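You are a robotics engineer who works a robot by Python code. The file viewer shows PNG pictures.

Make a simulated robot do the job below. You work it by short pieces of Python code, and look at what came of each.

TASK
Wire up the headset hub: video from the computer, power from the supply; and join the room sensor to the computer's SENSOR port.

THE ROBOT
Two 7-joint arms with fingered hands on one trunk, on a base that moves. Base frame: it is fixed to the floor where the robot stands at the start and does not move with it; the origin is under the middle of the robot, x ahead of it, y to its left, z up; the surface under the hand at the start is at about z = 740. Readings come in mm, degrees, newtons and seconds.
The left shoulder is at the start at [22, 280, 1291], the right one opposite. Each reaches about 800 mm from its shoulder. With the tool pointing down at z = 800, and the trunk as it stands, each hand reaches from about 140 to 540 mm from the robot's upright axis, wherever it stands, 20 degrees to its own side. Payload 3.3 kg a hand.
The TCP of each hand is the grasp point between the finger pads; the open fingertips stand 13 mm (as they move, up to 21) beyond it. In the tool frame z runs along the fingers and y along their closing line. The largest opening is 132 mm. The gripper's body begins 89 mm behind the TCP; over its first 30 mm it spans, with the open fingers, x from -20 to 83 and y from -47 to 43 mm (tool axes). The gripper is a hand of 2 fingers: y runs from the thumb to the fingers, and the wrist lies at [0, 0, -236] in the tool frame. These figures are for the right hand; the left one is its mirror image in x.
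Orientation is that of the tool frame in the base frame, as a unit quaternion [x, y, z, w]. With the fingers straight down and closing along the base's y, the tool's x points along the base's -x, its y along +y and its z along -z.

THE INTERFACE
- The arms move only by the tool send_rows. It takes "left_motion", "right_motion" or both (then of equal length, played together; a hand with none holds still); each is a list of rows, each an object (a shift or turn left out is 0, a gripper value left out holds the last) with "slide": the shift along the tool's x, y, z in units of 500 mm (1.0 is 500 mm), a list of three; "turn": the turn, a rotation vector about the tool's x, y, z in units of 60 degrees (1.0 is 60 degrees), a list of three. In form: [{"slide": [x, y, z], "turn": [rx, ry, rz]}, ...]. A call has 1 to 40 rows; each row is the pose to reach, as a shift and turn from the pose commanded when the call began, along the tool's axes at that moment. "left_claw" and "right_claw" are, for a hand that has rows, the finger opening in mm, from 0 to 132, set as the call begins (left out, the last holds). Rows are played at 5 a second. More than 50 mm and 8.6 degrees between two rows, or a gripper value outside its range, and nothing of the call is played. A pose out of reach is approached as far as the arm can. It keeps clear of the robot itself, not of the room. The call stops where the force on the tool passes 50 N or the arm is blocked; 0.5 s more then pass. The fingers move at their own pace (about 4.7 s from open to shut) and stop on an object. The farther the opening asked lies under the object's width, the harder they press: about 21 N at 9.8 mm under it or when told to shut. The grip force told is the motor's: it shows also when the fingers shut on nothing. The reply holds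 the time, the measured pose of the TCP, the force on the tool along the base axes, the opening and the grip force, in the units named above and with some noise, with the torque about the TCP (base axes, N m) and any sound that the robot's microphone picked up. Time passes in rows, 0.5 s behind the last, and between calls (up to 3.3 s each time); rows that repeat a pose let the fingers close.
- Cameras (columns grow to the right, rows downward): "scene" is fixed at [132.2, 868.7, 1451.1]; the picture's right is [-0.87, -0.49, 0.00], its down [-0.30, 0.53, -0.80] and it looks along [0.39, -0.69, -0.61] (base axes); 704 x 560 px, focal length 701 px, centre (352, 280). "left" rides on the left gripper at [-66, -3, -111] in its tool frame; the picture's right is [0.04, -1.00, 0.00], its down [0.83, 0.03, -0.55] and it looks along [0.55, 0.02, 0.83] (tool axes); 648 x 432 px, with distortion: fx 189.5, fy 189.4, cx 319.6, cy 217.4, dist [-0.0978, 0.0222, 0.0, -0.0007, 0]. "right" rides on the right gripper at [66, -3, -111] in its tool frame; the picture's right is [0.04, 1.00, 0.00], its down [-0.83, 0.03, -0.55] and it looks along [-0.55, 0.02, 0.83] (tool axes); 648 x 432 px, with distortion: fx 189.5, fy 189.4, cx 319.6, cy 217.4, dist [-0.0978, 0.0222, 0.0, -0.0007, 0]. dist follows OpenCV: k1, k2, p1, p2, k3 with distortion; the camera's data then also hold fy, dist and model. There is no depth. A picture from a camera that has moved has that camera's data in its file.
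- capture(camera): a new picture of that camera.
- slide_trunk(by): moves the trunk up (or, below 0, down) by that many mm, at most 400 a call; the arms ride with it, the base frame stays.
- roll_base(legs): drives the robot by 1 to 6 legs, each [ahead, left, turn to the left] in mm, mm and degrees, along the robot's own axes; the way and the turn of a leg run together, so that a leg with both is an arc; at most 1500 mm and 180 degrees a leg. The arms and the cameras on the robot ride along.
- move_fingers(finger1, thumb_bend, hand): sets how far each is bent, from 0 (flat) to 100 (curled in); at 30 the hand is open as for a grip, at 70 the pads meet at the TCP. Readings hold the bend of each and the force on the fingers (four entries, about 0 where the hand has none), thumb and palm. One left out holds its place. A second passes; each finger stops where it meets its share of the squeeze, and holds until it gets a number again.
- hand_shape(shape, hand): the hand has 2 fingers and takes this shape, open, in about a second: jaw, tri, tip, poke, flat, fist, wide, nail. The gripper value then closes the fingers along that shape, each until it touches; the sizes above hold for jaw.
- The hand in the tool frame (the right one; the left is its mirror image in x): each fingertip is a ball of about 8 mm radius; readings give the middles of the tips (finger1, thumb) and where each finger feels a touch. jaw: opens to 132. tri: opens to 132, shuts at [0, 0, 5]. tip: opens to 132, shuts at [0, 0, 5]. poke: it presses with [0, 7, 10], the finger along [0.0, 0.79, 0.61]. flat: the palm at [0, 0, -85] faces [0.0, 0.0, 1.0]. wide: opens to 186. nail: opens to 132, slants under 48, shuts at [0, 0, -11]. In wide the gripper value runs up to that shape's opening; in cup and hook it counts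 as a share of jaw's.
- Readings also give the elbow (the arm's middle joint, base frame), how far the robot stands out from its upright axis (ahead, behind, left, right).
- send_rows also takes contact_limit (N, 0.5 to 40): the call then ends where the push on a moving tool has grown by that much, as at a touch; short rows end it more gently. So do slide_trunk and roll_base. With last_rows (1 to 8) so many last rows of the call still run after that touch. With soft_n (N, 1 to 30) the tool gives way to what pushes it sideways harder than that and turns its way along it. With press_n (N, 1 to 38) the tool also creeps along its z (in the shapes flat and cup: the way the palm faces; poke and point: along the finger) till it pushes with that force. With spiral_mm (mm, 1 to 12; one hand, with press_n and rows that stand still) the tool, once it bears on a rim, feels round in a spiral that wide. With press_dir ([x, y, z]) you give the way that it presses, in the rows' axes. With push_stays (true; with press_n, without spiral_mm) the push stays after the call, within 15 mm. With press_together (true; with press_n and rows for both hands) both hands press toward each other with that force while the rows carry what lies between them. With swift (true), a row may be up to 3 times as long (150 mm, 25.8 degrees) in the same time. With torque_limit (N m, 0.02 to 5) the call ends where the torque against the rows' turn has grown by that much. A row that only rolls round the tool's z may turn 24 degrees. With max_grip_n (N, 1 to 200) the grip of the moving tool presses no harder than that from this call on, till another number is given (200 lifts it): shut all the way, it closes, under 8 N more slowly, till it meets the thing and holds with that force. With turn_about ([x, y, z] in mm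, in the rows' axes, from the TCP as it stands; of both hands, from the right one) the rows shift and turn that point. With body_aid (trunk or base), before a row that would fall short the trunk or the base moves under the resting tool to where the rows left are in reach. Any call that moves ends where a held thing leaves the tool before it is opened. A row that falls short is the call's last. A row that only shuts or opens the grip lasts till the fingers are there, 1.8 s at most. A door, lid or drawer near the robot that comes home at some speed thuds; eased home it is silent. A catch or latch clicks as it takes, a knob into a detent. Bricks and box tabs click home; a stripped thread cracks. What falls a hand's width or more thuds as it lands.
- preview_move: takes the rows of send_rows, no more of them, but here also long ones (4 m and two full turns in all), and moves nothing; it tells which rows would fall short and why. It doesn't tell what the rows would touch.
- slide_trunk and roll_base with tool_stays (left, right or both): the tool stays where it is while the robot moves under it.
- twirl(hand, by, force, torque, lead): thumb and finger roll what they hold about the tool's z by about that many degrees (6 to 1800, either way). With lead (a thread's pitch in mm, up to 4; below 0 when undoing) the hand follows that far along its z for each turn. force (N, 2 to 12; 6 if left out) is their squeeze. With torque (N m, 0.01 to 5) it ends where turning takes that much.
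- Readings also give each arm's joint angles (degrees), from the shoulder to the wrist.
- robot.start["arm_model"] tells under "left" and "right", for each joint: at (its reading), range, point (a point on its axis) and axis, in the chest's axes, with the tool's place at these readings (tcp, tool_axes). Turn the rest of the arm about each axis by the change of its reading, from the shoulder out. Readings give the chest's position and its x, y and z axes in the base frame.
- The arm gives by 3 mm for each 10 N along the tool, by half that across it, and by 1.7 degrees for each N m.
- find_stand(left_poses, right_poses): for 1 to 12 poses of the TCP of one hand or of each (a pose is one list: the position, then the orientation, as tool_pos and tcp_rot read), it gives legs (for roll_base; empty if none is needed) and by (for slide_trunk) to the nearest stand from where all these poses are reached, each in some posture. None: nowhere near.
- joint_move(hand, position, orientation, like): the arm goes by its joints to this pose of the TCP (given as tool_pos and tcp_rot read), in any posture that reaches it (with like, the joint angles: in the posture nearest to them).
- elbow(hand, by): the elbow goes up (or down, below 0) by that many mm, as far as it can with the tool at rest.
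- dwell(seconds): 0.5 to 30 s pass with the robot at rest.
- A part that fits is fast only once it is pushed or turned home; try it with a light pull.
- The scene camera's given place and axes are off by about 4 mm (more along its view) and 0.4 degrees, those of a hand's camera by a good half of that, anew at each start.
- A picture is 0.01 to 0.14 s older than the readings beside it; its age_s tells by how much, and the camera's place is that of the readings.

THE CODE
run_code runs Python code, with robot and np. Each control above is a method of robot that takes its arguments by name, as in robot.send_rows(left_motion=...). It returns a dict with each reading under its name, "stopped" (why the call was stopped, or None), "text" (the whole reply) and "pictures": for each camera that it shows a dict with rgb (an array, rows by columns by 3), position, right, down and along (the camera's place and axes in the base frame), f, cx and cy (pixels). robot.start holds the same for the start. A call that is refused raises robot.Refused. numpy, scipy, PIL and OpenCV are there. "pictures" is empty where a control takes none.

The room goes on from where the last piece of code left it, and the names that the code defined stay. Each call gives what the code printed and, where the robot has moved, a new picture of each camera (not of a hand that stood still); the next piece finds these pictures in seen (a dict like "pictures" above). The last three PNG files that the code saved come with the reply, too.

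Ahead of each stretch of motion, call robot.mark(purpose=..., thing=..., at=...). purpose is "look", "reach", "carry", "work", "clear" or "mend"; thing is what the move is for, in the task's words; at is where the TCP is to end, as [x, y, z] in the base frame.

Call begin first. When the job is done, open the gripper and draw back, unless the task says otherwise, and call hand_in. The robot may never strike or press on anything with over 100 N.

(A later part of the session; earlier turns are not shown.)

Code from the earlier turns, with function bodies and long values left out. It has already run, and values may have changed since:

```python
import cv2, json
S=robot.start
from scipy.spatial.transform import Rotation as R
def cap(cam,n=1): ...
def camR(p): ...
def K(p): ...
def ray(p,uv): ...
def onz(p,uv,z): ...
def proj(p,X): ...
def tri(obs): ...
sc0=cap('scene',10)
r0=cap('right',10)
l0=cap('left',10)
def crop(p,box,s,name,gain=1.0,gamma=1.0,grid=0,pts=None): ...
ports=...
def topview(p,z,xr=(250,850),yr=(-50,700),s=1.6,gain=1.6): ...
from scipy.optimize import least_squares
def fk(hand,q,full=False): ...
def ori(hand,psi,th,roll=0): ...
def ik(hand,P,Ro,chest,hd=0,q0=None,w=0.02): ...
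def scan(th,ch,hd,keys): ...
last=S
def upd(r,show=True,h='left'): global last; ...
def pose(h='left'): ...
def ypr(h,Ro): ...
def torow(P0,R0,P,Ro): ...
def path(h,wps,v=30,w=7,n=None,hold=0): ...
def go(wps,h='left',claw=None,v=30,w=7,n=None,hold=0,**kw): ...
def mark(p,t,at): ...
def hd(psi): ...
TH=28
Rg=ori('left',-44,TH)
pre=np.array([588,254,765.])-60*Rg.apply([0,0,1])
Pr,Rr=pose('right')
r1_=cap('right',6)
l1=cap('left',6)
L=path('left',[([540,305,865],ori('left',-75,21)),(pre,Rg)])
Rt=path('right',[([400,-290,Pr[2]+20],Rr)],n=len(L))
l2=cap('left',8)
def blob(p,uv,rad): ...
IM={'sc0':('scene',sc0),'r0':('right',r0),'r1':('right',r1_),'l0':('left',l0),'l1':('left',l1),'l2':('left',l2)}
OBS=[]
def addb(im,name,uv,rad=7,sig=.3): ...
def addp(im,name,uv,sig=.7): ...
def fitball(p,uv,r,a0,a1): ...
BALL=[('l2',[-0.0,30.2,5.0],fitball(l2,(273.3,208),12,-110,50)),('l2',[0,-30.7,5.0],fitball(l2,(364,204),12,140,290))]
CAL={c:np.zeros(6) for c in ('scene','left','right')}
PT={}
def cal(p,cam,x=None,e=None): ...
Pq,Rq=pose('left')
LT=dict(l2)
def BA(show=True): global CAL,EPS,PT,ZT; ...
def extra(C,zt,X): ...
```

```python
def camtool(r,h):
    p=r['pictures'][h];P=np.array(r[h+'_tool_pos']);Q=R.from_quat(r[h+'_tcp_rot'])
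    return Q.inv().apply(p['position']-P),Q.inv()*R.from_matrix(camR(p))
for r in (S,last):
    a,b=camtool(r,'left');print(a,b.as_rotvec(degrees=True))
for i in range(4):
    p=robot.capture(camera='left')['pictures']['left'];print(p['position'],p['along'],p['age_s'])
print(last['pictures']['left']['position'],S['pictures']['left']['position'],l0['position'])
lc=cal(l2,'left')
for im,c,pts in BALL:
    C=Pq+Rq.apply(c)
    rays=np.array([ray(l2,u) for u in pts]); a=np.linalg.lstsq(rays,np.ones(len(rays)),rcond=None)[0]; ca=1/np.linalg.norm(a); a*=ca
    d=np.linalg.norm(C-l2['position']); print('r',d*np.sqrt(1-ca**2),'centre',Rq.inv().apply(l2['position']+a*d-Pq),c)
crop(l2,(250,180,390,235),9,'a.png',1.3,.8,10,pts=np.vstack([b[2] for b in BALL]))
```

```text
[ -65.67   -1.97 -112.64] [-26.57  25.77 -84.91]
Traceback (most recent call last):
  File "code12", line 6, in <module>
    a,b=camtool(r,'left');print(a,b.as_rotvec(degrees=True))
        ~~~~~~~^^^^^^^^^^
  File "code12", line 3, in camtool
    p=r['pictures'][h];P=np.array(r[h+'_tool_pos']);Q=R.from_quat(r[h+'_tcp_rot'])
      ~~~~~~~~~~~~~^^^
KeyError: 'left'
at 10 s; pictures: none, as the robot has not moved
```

```python
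for i in range(4):
    p=robot.capture(camera='left')['pictures']['left'];print(p['position'],p['along']*100,p['age_s'])
print(seen['left']['position'],S['pictures']['left']['position'],l0['position'])
print(camtool(S,'right')[0],camtool(S,'right')[1].as_rotvec(degrees=True),(Rq.inv()*R.from_matrix(camR(l2))).as_rotvec(degrees=True))
for im,c,pts in BALL:
    C=Pq+Rq.apply(c)
    rays=np.array([ray(l2,u) for u in pts]); a=np.linalg.lstsq(rays,np.ones(len(rays)),rcond=None)[0]; ca=1/np.linalg.norm(a); a*=ca
    d=np.linalg.norm(C-l2['position']); print('r',d*np.sqrt(1-ca**2),'centre',Rq.inv().apply(l2['position']+a*d-Pq),c)
crop(l2,(250,180,390,235),9,'a.png',1.3,.8,10,pts=np.vstack([b[2] for b in BALL]))
```

```text
[488.9 351.7 886.2] [ 61.49 -62.85 -47.64] 0.097
[488.9 351.7 886.2] [ 61.49 -62.85 -47.64] 0.097
[488.9 351.7 886.2] [ 61.49 -62.85 -47.64] 0.097
[488.9 351.7 886.2] [ 61.49 -62.85 -47.64] 0.097
[488.9 351.7 886.2] [ 443.5  420.1 1157.9] [ 443.5  420.1 1157.9]
[  66.3   -1.7 -112.5] [-26.64 -25.66  84.9 ] [-26.72  25.58 -84.94]
r 8.376205803080891 centre [-0.46 31.96  4.74] [-0.0, 30.2, 5.0]
r 8.831669287254874 centre [ -0.52 -32.32   4.9 ] [0, -30.7, 5.0]
at 10 s; pictures: a.png
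```

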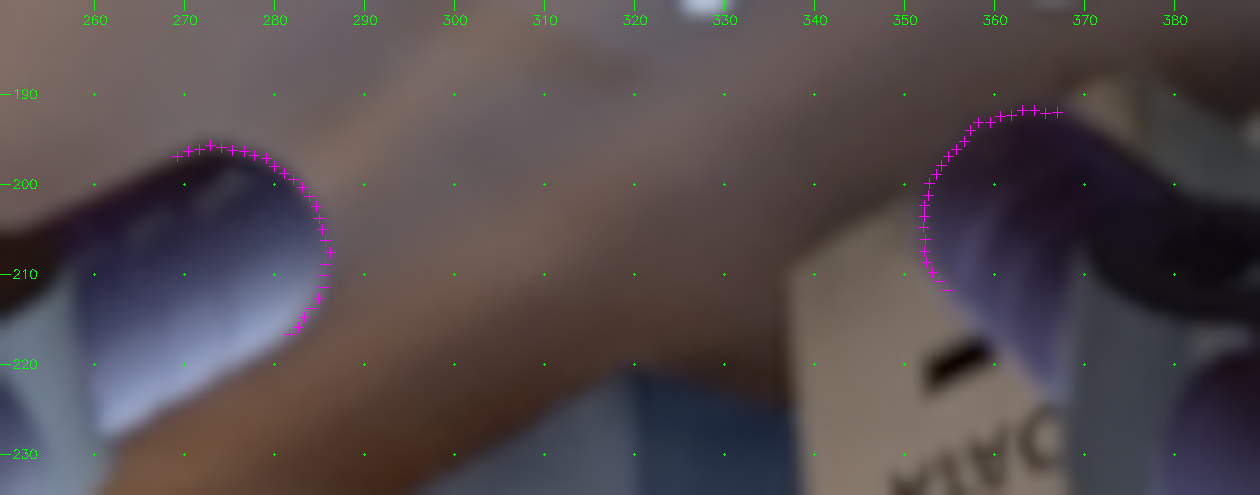

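```python
a=robot.capture(camera='left')['pictures']['left']['rgb'].astype(float);b=robot.capture(camera='left')['pictures']['left']['rgb'].astype(float);print('noise',np.abs(a-b).mean())
lc=cal(l2,'left')
for uv in [(322.4,157.4),(333.1,157.2),(323.3,177.5),(333,177.3)]: print(onz(lc,uv,759))
print(onz(lc,(327,142.5),741))
def tcp_for(ball,Ro): return np.array(ball)-5*Ro.apply([0,0,1])
f,l=hd(-43.5); Rg=ori('left',-43.5,TH)
c=PT['b1r']+11*f; c[2]=758.5
tip0=tcp_for(c-14*l,Rg)
mark('reach','video lead plug',tip0)
go([(tip0+[0,0,20],Rg),(tip0,Rg)],v=14)
l3=cap('left',4); sc3=cap('scene',4)
print(pose()[1].inv().apply(l3['position']-pose()[0]),tip0)
crop(l3,(250,160,430,260),7,'a.png',1.3,.8,10)
crop(sc3,(230,290,340,380),10,'b.png',1.6,.8,10)
```

```text
noise 7.78681317634507
[577.8  267.22 759.  ]
[584.56 273.87 759.  ]
[597.57 248.45 759.  ]
[604.54 255.32 759.  ]
[580.27 271.5  741.  ]
t 12.0 stop None P [577.3 256.1 761.2] ypr [-43.6   27.98  -0.15] F [ 0.5 -0.2  0.2] T [-0.01  0.01 -0.01] open 45.9 grip 0.1 q [  85.   50. -102.   92.  -44.   -4.   -4.]
    ["left joints allow a turn about the tool's z of: [180.0, -190.0]"]
[ -65.28   -3.5  -111.81] [577.78 254.4  762.91]
at 12 s; pictures: scene, left, a.png, b.png
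```

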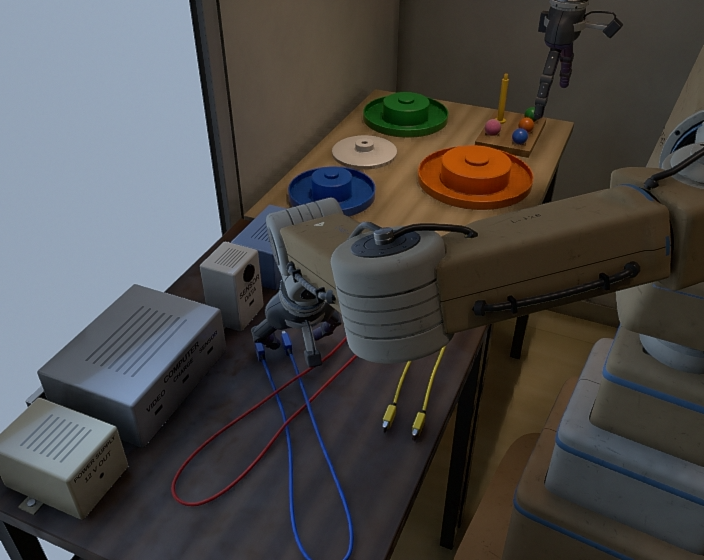

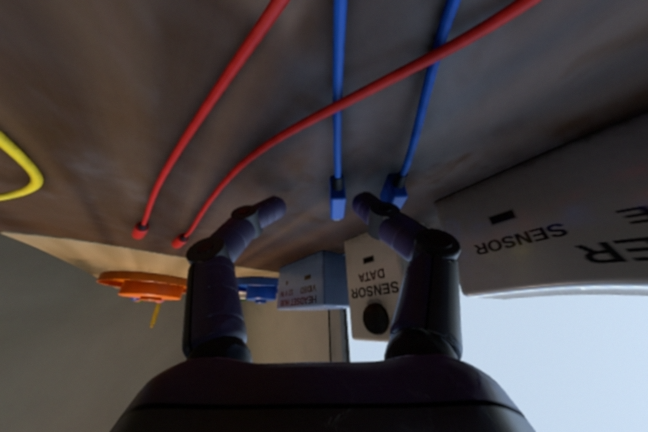

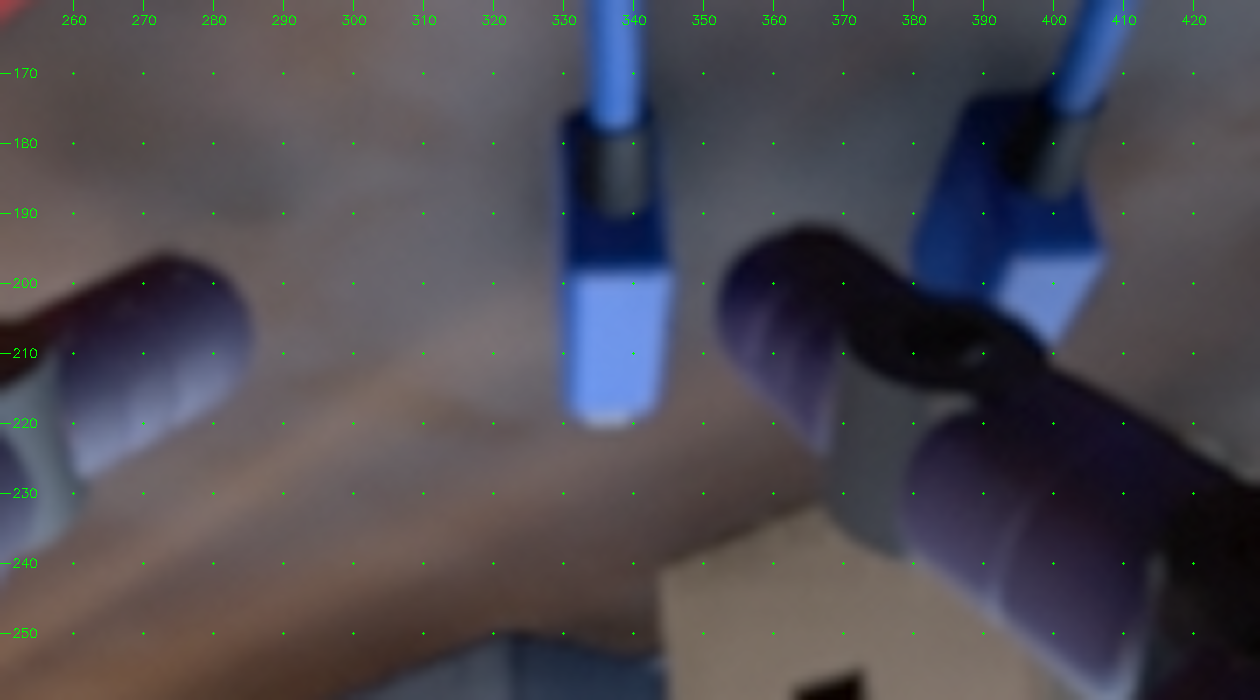

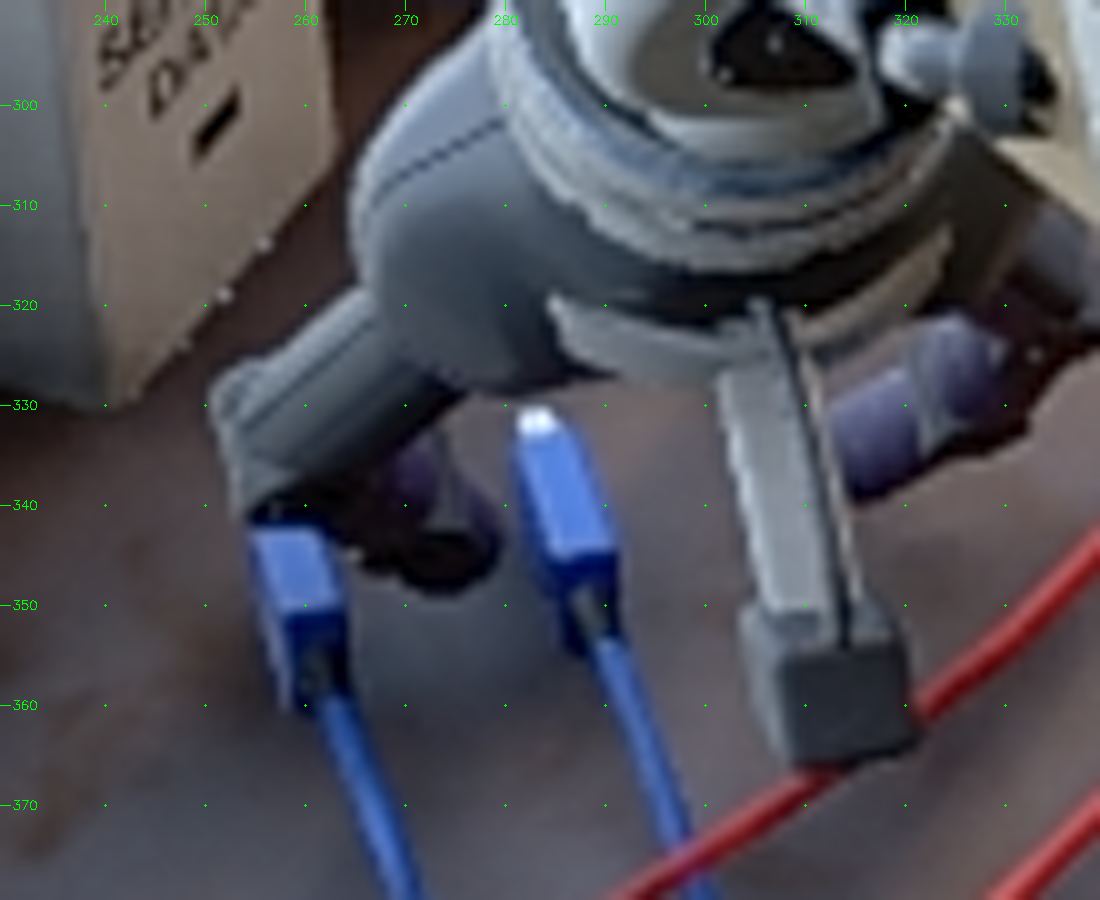

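```python
CT=np.array([-66,-3,-111.3]); CR=R.from_rotvec([-26.64,25.66,-84.92],degrees=True)
def pose_from(p):
    Q=R.from_matrix(camR(p))*CR.inv(); return np.array(p['position'])-Q.apply(CT),Q
def pose(h='left'):
    if h=='left': return pose_from(robot.capture(camera='left')['pictures']['left'])
    return np.array(last[h+'_tool_pos'],float),R.from_quat(last[h+'_tcp_rot'])
IM['l3']=('left',l3)
addp('l3','b1r',(338.5,198.2),.4);addp('l3','b2r',(400.2,195.6),.4)
print(addb('l3','compS',(502,217),(18,10)),addb('l3','sens',(368,259),7),addb('l3','hubV',(307,276),5),addb('l3','hubP',(287,283),3))
addp('l3','T_hubL',(322.3,250));addp('l3','T_sensR',(343.7,241))
addp('l3','T_b1',(336,175.8));addp('l2','T_b1',(327,142.7))
def extra(C,zt,X):
    zs=np.array([X[k][2] for k in ('compC','compS','compV','hubP','hubV','psu','sens')])
    return np.r_[(zs-zs.mean())/.3,(X['T_b1']-X['b1r'])[:2]/.4]
BA()
```

```text
[501.8  216.75] [368.05 259.24] [307.32 276.57] [286.5  282.38]
cost 6.264649058643341 {'scene': array([-2.44,  1.32, -4.94, -0.38, -0.2 ,  0.  ]), 'left': array([ 0.65, -0.58,  1.87, -0.09,  0.05,  0.03]), 'right': array([ 1.03, -0.31, -3.35,  0.09,  0.19, -0.09])} table 741.7360340958019 sd [3.88 3.45 5.07 0.19 0.21 0.24 1.08 1.88 1.98 0.15 0.19 0.18 2.06 1.74 3.39 0.19 0.19 0.17 2.74]
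[]
T_b1 [579.72 272.03 742.39]
T_hubL [683.15 155.39 742.32]
T_hubR [694.16  29.39 742.47]
T_sensL [671.69 265.55 742.51]
T_sensR [677.43 198.22 742.48]
b1r [579.81 272.1  760.86]
b1t [604.42 248.7  759.41]
b2r [608.08 300.46 759.61]
b2t [633.08 276.67 758.16]
compC [654.95 406.44 774.13]
compS [661.11 346.5  774.1 ]
compV [649.01 466.26 774.05]
hubP [689.9   62.71 774.03]
hubV [683.93 122.47 774.08]
psu [637.85 575.94 774.1 ]
sens [672.87 231.83 774.12]
x11 [539.62 308.08 749.34]
x12 [551.17 346.65 747.68]
x21 [505.75 339.59 741.95]
x22 [509.94 385.35 744.23]
y1c [396.5  311.1  755.28]
y2c [357.45 304.17 755.12]
at 12 s; pictures: none, as the robot has not moved
```

```python
P,Q=pose()
end=P-18*l+[0,0,3]
mark('work','video lead plug: lay it flat',end)
go([(P-5*l+[0,0,.5],Rg),(P-11*l+[0,0,2.5],Rg),(end,Rg)],v=4)
l4=cap('left',4); sc4=cap('scene',4)
crop(l4,(250,160,430,260),7,'a.png',1.3,.8,10)
crop(sc4,(230,290,340,380),10,'b.png',1.6,.8,10)
```

```text
t 13.8 stop None P [565.13 242.08 764.93] ypr [-43.23  28.12   0.31] F [ 0.6 -1.1  0. ] T [-0.01  0.01  0.02] open 45.9 grip 0.0 q [  85.   50. -101.   97.  -45.   -8.   -0.]
    ["left joints allow a turn about the tool's z of: [180.0, -180.0]"]
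at 14 s; pictures: scene, left, a.png, b.png
```

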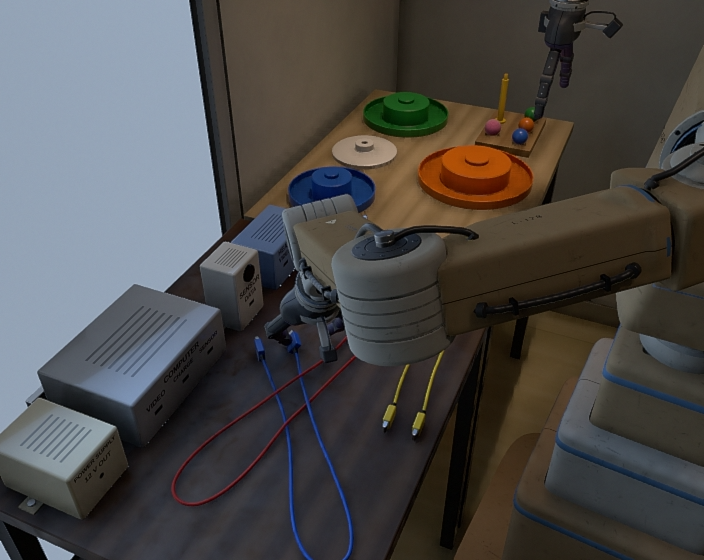

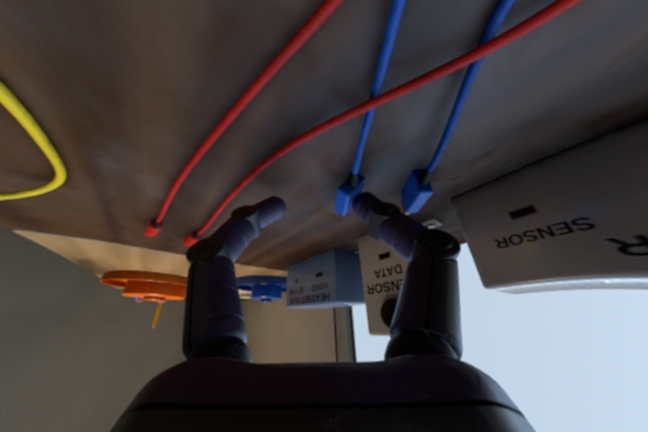

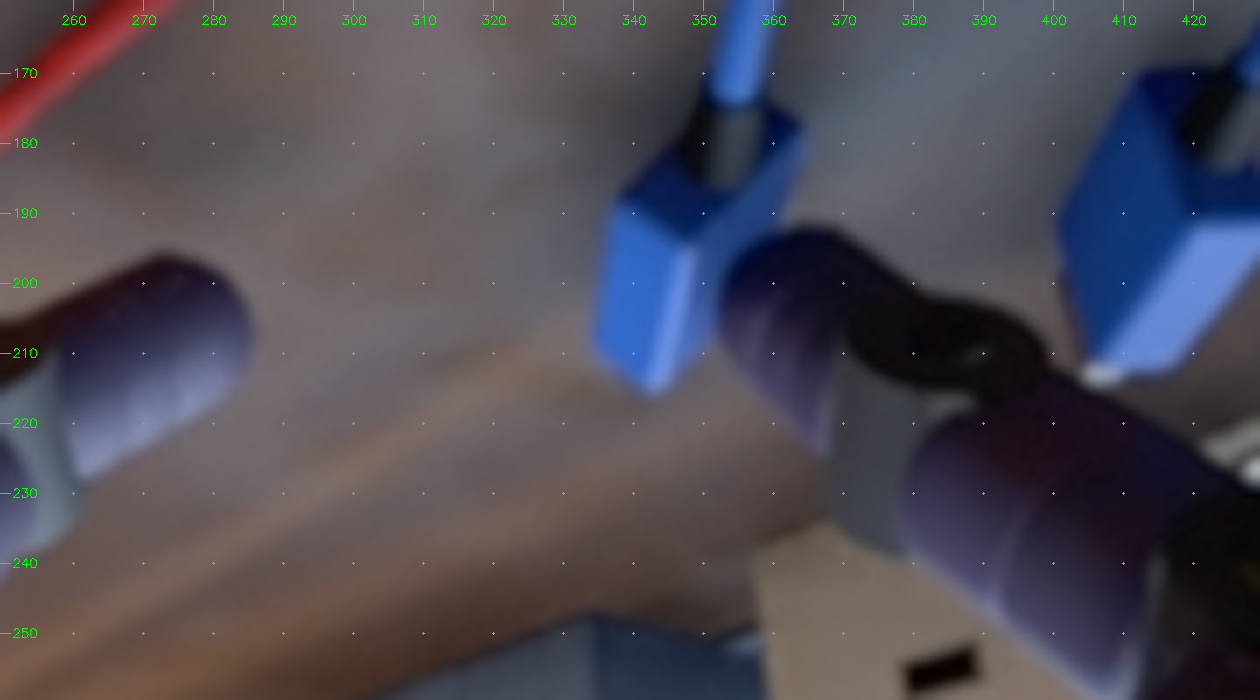

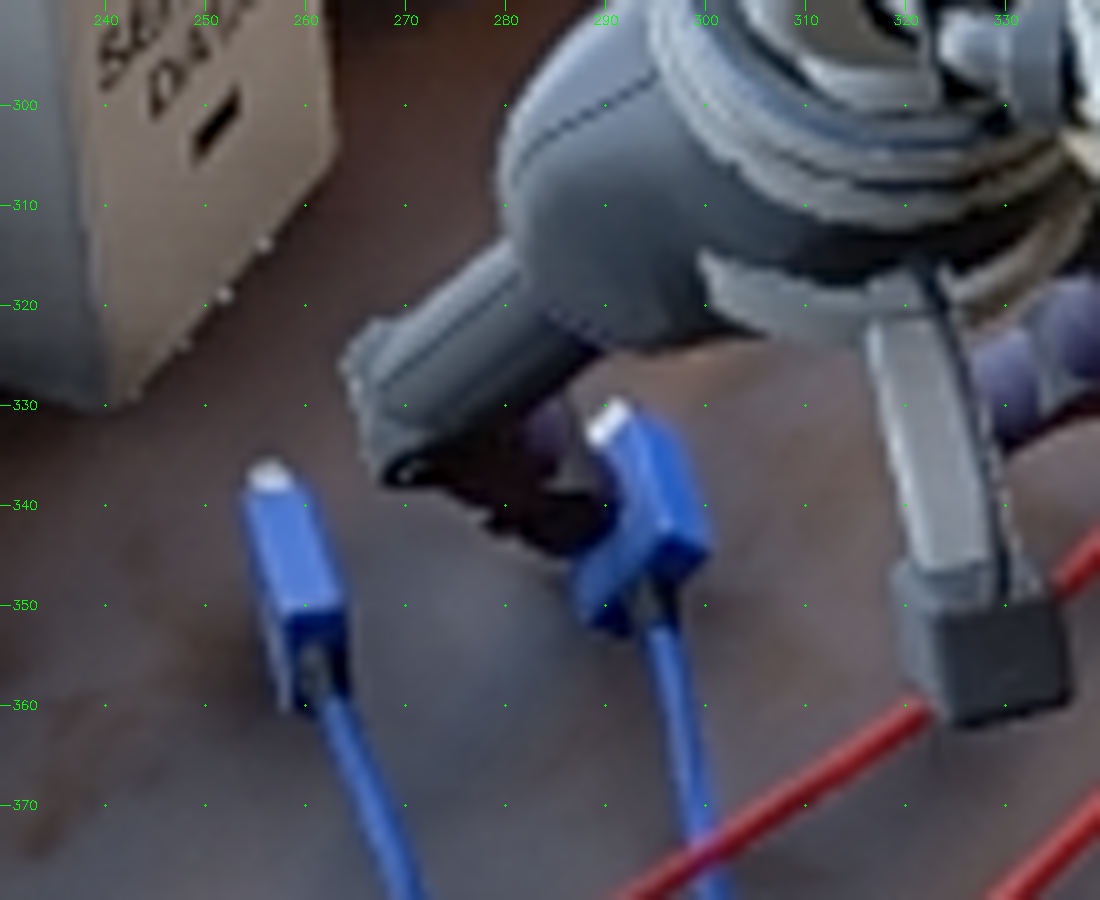

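```python
def fitpose(obs,X0,R0):
    def fn(x):
        Rr=R0*R.from_rotvec(x[3:],degrees=True)
        return np.concatenate([proj(p,x[:3]+Rr.apply(m))-uv for p,m,uv in obs])
    s=least_squares(fn,np.r_[X0,0,0,0]); return s.x[:3],R0*R.from_rotvec(s.x[3:],degrees=True),s.fun
lc=cal(l4,'left');scc=cal(sc4,'scene')
W,H,Lh=4.8,9.3,27.5
obs=[(lc,(0,W,-H),(364.5,178)),(lc,(0,W,H),(348.3,194.5)),(lc,(0,-W,H),(337,189)),(lc,(Lh,-W,H),(334.3,210)),(lc,(Lh,W,H),(344,216.3)),
(scc,(0,W,-H),(287.7,351.8)),(scc,(0,W,H),(295.7,342)),(scc,(0,-W,H),(300.7,344.7))]
X,Rr,e=fitpose(obs,[575,266,752],R.from_euler('ZX',[-43,40],degrees=True));print(X,Rr.as_euler('ZYX',degrees=True),e)
P,Q=pose();B=P+Q.apply([0,-31,5]);print('ball',B,'in plug',Rr.inv().apply(B-X),'pivot',X+Rr.apply([0,-W,-H]),(X+Rr.apply([0,-W,-H])-B)@l)
print(last['left_finger forces'])
```

```text
[574.68 264.28 750.95] [-44.74  -1.16  40.28] [-0.43  0.03  0.51  0.72 -0.25 -1.16  0.04 -0.21  0.37  0.11  0.3  -0.99 -0.07  0.22  0.05 -0.33]
ball [588.09 263.07 760.69] in plug [10.57 12.71  1.71] pivot [576.48 265.8  740.76] -6.015046119112014
[0.0, 0.1, 0.1, 0.0, 0.1, 0.1]
at 14 s; pictures: none, as the robot has not moved
```

```python
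P,Q=pose()
end=P-18*l+[0,0,-2]
mark('work','video lead plug: lay it flat',end)
go([(P-6*l+[0,0,.6],Rg),(P-12*l+[0,0,-.3],Rg),(end,Rg)],v=4)
print(last['left_finger forces'])
l5=cap('left',4); sc5=cap('scene',4)
crop(l5,(250,160,430,260),7,'a.png',1.3,.8,10)
crop(sc5,(230,290,340,380),10,'b.png',1.6,.8,10)
```

```text
t 15.4 stop None P [552.74 229.56 765.72] ypr [-43.53  27.95  -0.11] F [-0.4  0.9  4.4] T [ 0.06 -0.08 -0.01] open 46.4 grip 0.1 q [  84.   50. -101.  101.  -46.  -11.    2.]
    ["left joints allow a turn about the tool's z of: [190.0, -180.0]"]
[0.1, 0.0, 0.0, 0.0, 3.6, 0.0]
at 15 s; pictures: scene, left, a.png, b.png
```

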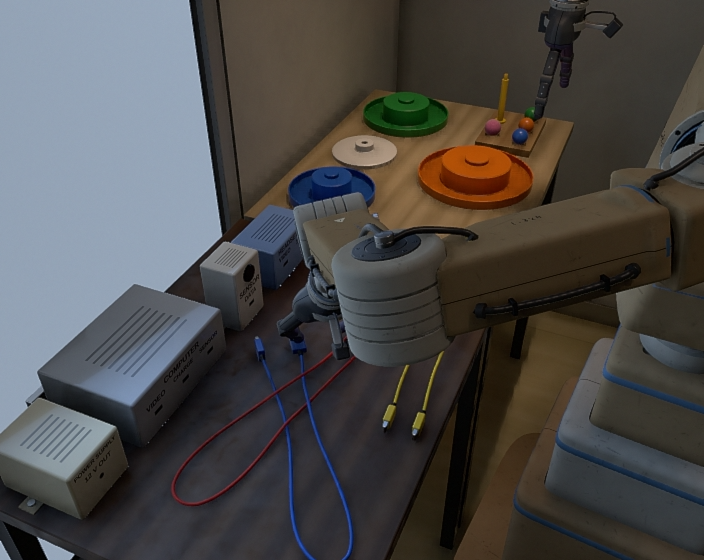

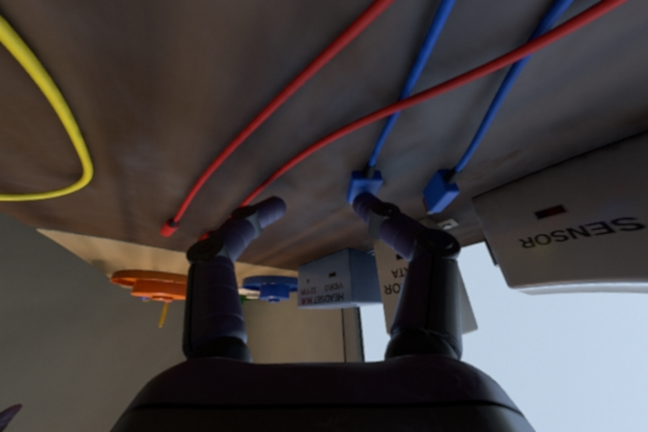

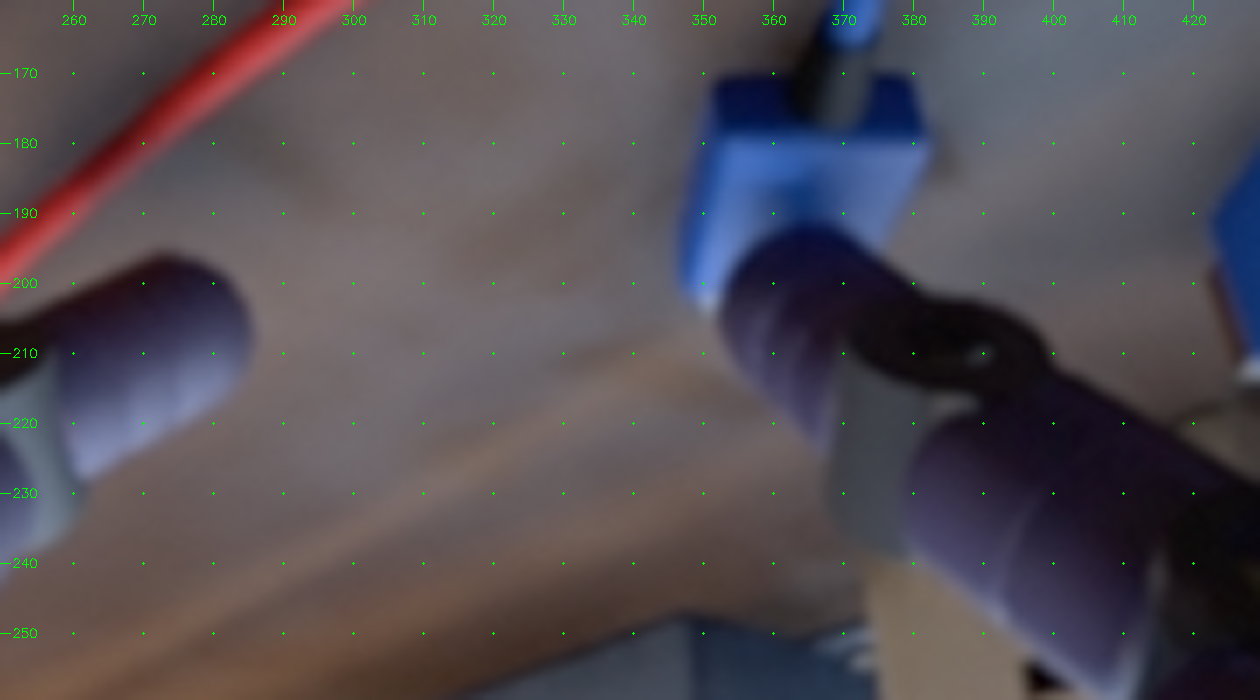

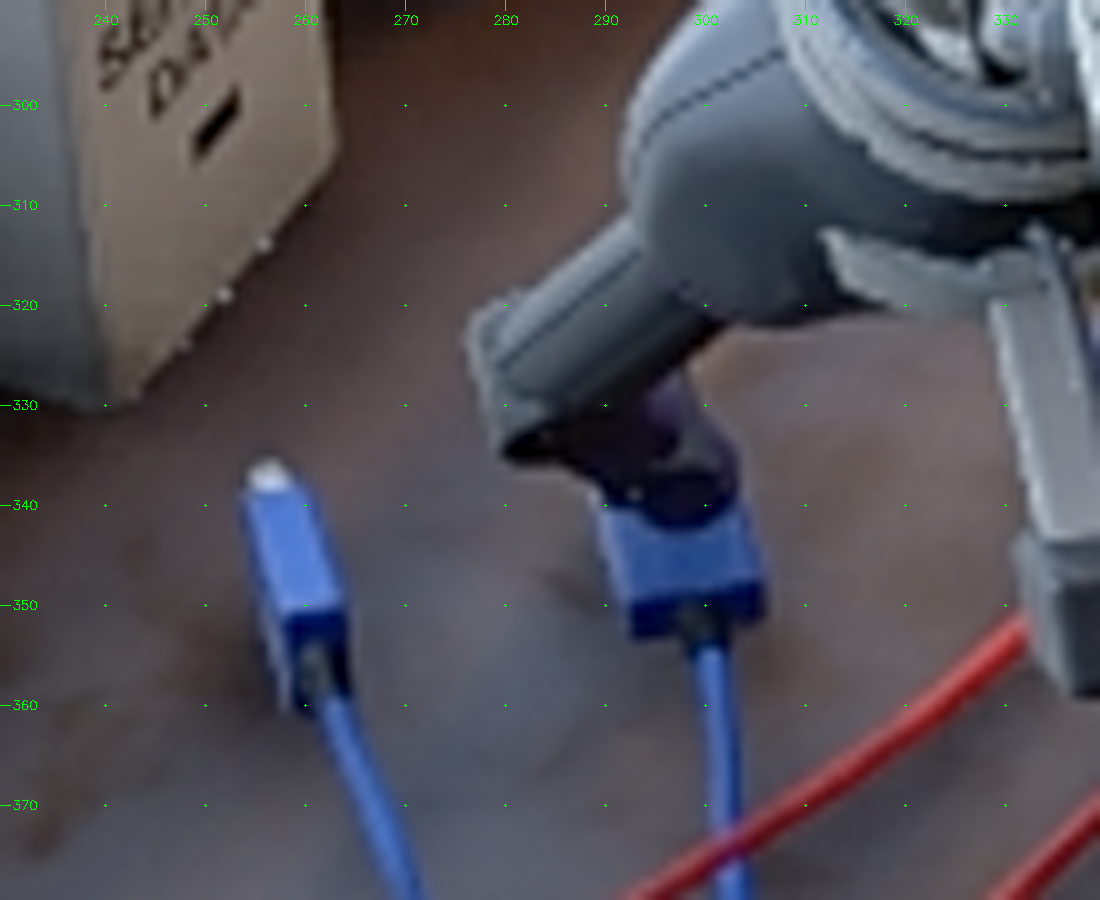

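```python
lc=cal(l5,'left');scc=cal(sc5,'scene')
W,H=9.7,4.8
obs=[(lc,(0,W,H),(382.5,179)),(lc,(0,-W,H),(352.3,178.8)),(lc,(0,W,-H),(379.3,170)),(lc,(0,-W,-H),(351,170)),
(scc,(0,W,H),(292,350)),(scc,(0,-W,H),(305.7,347.5)),(scc,(0,W,-H),(292.4,353.8)),(scc,(0,-W,-H),(306.2,351.5)),(lc,(Lh,-W,H),(350,203))]
X,Rr,e=fitpose(obs,[570,260,747],R.from_euler('ZX',[-43,0],degrees=True));print(X,Rr.as_euler('ZYX',degrees=True),e)
P,Q=pose(); print((X-P)@l,(X-P)@f)
psi=-43; f,l=hd(psi); Rg=ori('left',psi,TH)
g=X+11*f; g[2]=760.5
t=tcp_for(g,Rg)
mark('reach','video lead plug',t)
go([(P+[0,0,4]+2*l,Rg),((P+t)/2+[0,0,4],Rg),(t,Rg)],claw=34,v=7)
l6=cap('left',4); sc6=cap('scene',4)
crop(l6,(250,160,430,260),7,'a.png',1.3,.8,10)
crop(sc6,(230,290,340,380),10,'b.png',1.6,.8,10)
```

```text
[569.36 260.59 745.13] [-42.33  -4.21   2.57] [-0.88 -0.05  0.36  0.39  0.18 -1.05  0.7  -0.79  0.6  -0.81 -0.21 -0.78  0.15 -0.08 -0.84 -0.26 -0.35  0.64]
33.94886823364415 -9.30524499281027
t 17.3 stop None P [574.96 254.87 761.81] ypr [-43.18  27.89  -0.12] F [ 0.1 -0.1  0. ] T [ 0.02 -0.02  0.  ] open 33.4 grip 0.0 q [  86.   50. -103.   93.  -44.   -5.   -3.]
    ["left joints allow a turn about the tool's z of: [180.0, -190.0]"]
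at 17 s; pictures: scene, left, a.png, b.png
```

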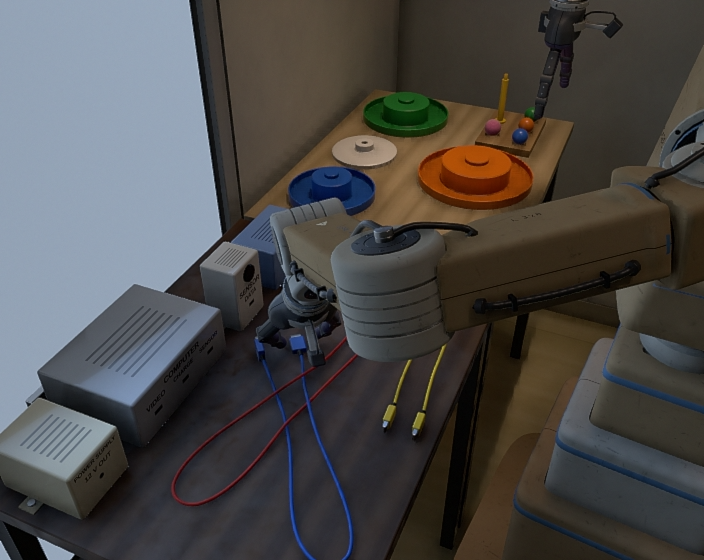

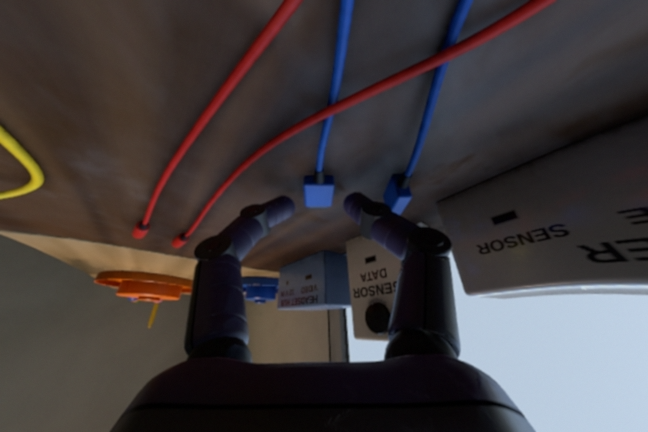

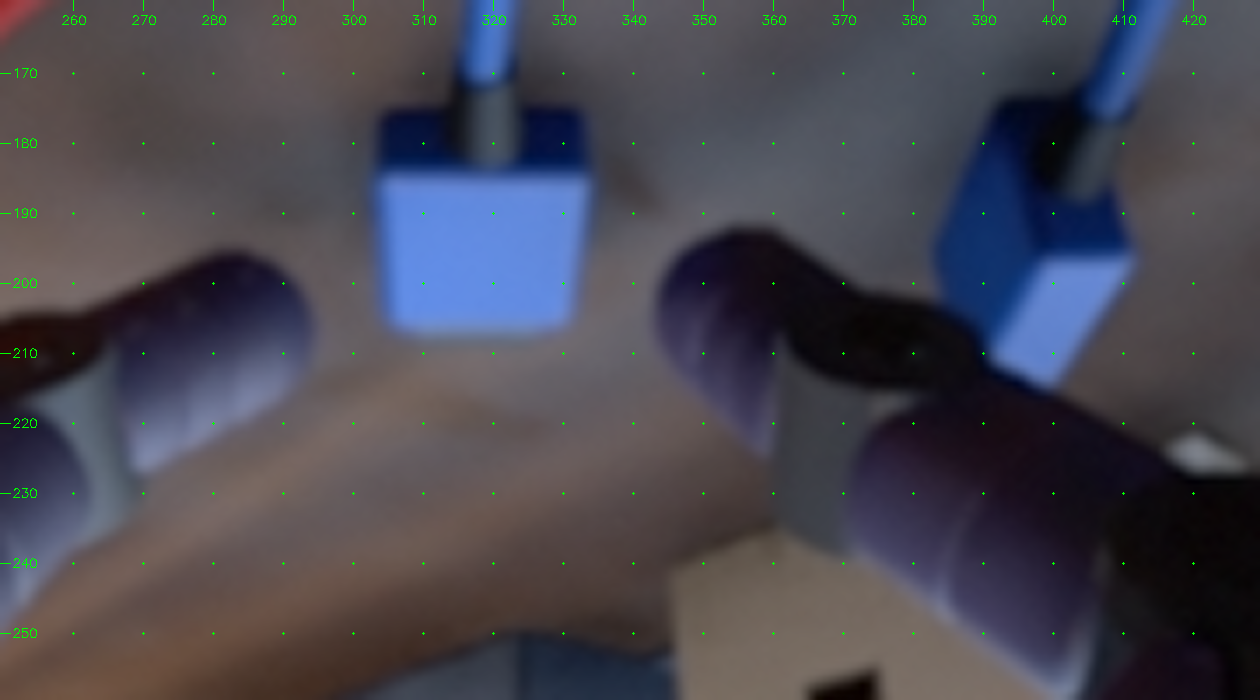

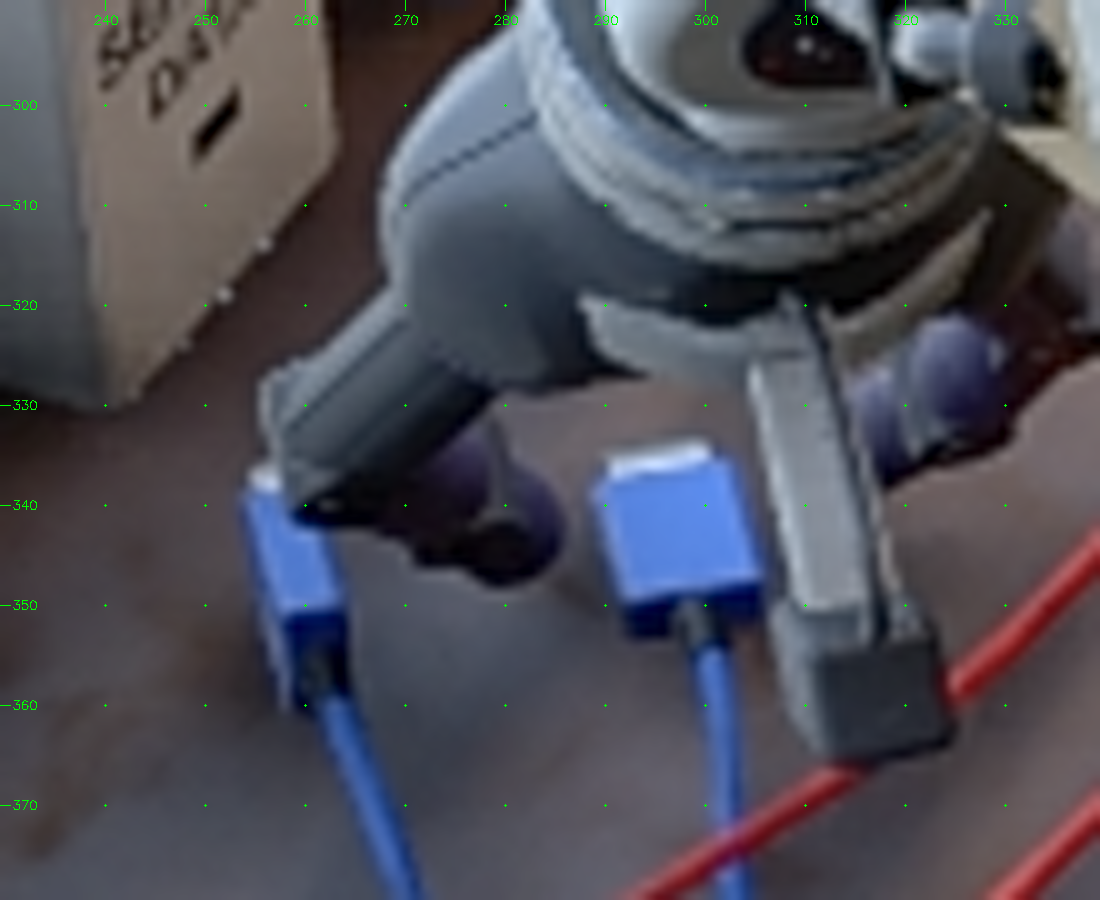

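```python
lc=cal(l6,'left')
cs=[onz(lc,uv,751) for uv in [(303.3,184.5),(334,184.3),(305,206.3),(331.3,206.3)]];print(cs)
rear=(cs[0]+cs[1])/2; front=(cs[2]+cs[3])/2; d=front-rear; print(np.linalg.norm(d),np.degrees(np.arctan2(d[1],d[0])),np.linalg.norm(cs[0]-cs[1]))
g=rear+12*f; g[2]=746
t=tcp_for(g,Rg); P,Q=pose()
mark('reach','video lead plug',t+[0,0,3])
go([([t[0],t[1],P[2]-4],Rg),(t,Rg)],claw=28,v=1.5,contact_limit=2.5)
print(last['left_fingertips'],last['left_finger forces'],last['left_tool_pos'])
```

```text
[array([559.93, 257.04, 751.  ]), array([574.19, 270.84, 751.  ]), array([578.23, 237.65, 751.  ]), array([593.  , 251.47, 751.  ])]
26.828455612154734 -46.24622205543752 19.83821453518434
t 19.9 stop stopped in row 9 (left hand): the force on the tool changed by as much as was asked; the commanded pose now lies on the row's line, as far along as the tool got P [574.24 256.29 755.38] ypr [-43.07  27.93   0.01] F [-0.6  0.1 -0.3] T [ 0.01 -0.02  0.  ] open 27.7 grip 0.0 q [  84.   50. -103.   93.  -43.   -5.   -4.]
    ["left joints allow a turn about the tool's z of: [180.0, -190.0]", "stopped in row 9 (left hand): the force on the tool changed by as much as was asked; the commanded pose now lies on the row's line, as far along as the tool got"]
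[[-0.1, 21.9, 4.7], [-0.7, -21.8, 4.8]] [0.0, 0.0, 0.0, 0.1, 0.1, 0.0] [575.5, 255.9, 755.1]
at 20 s; pictures: scene, left
```

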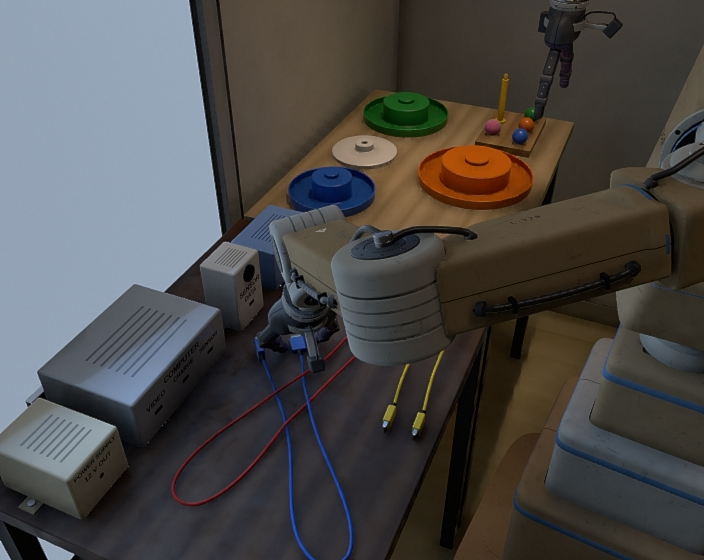

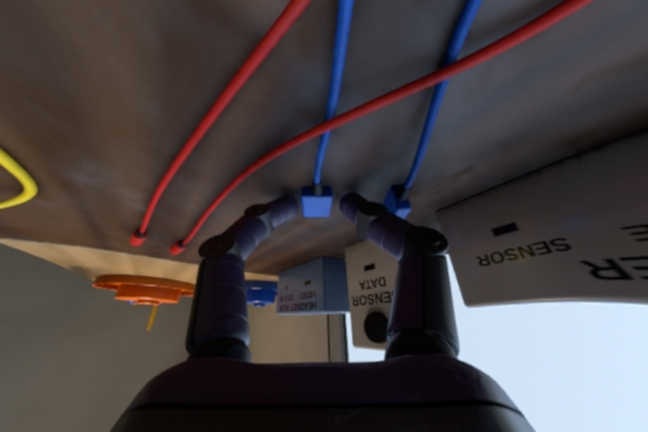

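```python
l7=cap('left',3); crop(l7,(270,170,420,250),8,'a.png',1.3,.8,10)
P,Q=pose()
go([(P+[0,0,-1.2]-.8*l,None)],claw=0,n=2,hold=6)
print(last['left_fingertips'],last['left_finger forces'],last['text'])
l8=cap('left',4); crop(l8,(270,170,420,250),8,'b.png',1.3,.8,10)
```

```text
t 22.2 stop None P [575.56 256.05 753.59] ypr [-42.63  28.09  -0.01] F [2.  0.8 3.3] T [ 0.07 -0.07  0.01] open 18.5 grip 21.0 q [  84.   50. -103.   93.  -43.   -6.   -3.]
    ["left joints allow a turn about the tool's z of: [180.0, -190.0]"]
[[-0.2, 15.5, 4.1], [0.2, -15.4, 3.8]] [17.7, 0.0, 0.0, 0.1, 20.8, 0.0] t: 22.2
left_tool_pos: [574.8, 256.4, 755.5]
left_tcp_rot: [0.904, -0.353, 0.226, 0.089]
left_contact_force: [2.0, 0.8, 3.3]
left_mean force: [1.53, 0.27, 3.82]
left_torque: [0.07, -0.07, 0.01]
left_opening: 18.5
left_grip_force: 21.0
left_shape: jaw
left_bend: [66.0, 65.0]
left_finger forces: [17.7, 0.0, 0.0, 0.1, 20.8, 0.0]
left_fingertips: [[-0.2, 15.5, 4.1], [0.2, -15.4, 3.8]]
left_touch: [[-0.1, 12.2, 5.1], [-0.6, -10.6, 5.1]]
left_joint angles: [84.1, 49.8, -102.7, 92.7, -42.6, -5.8, -3.2]
left_elbow: [318.9, 469.2, 1095.3]
right_tool_pos: [398.7, -291.9, 967.3]
right_tcp_rot: [0.001, 1.0, -0.001, 0.0]
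right_contact_force: [1.0, 0.2, 0.4]
right_mean force: [-0.03, 0.2, -0.07]
right_torque: [0.02, 0.02, 0.0]
right_opening: 132.0
right_grip_force: 0.0
right_shape: jaw
right_bend: [30.0, 30.0]
right_finger forces: [0.0, 0.0, 0.0, 0.0, 0.0, 0.0]
right_fingertips: [[0.4, 73.8, 5.2], [-0.8, -73.7, 4.7]]
right_joint angles: [142.5, 40.3, -120.4, 127.0, -71.5, 31.6, 81.8]
right_elbow: [274.4, -466.8, 1304.4]
left joints allow a turn about the tool's z of: [180.0, -190.0]
trunk travel left (down, up): [-413.0, 348.0]
robot x, y, heading: [81.7, -13.9, -0.3]
stands out: [528.0, 287.0, 555.0, 521.0]
chest position: [94.6, -14.0, 1131.2]
chest axes: [[0.9987, -0.0017, -0.05], [0.0017, 1.0, -0.0003], [0.05, 0.0002, 0.9987]]
at 22 s; pictures: scene, left, a.png, b.png
```

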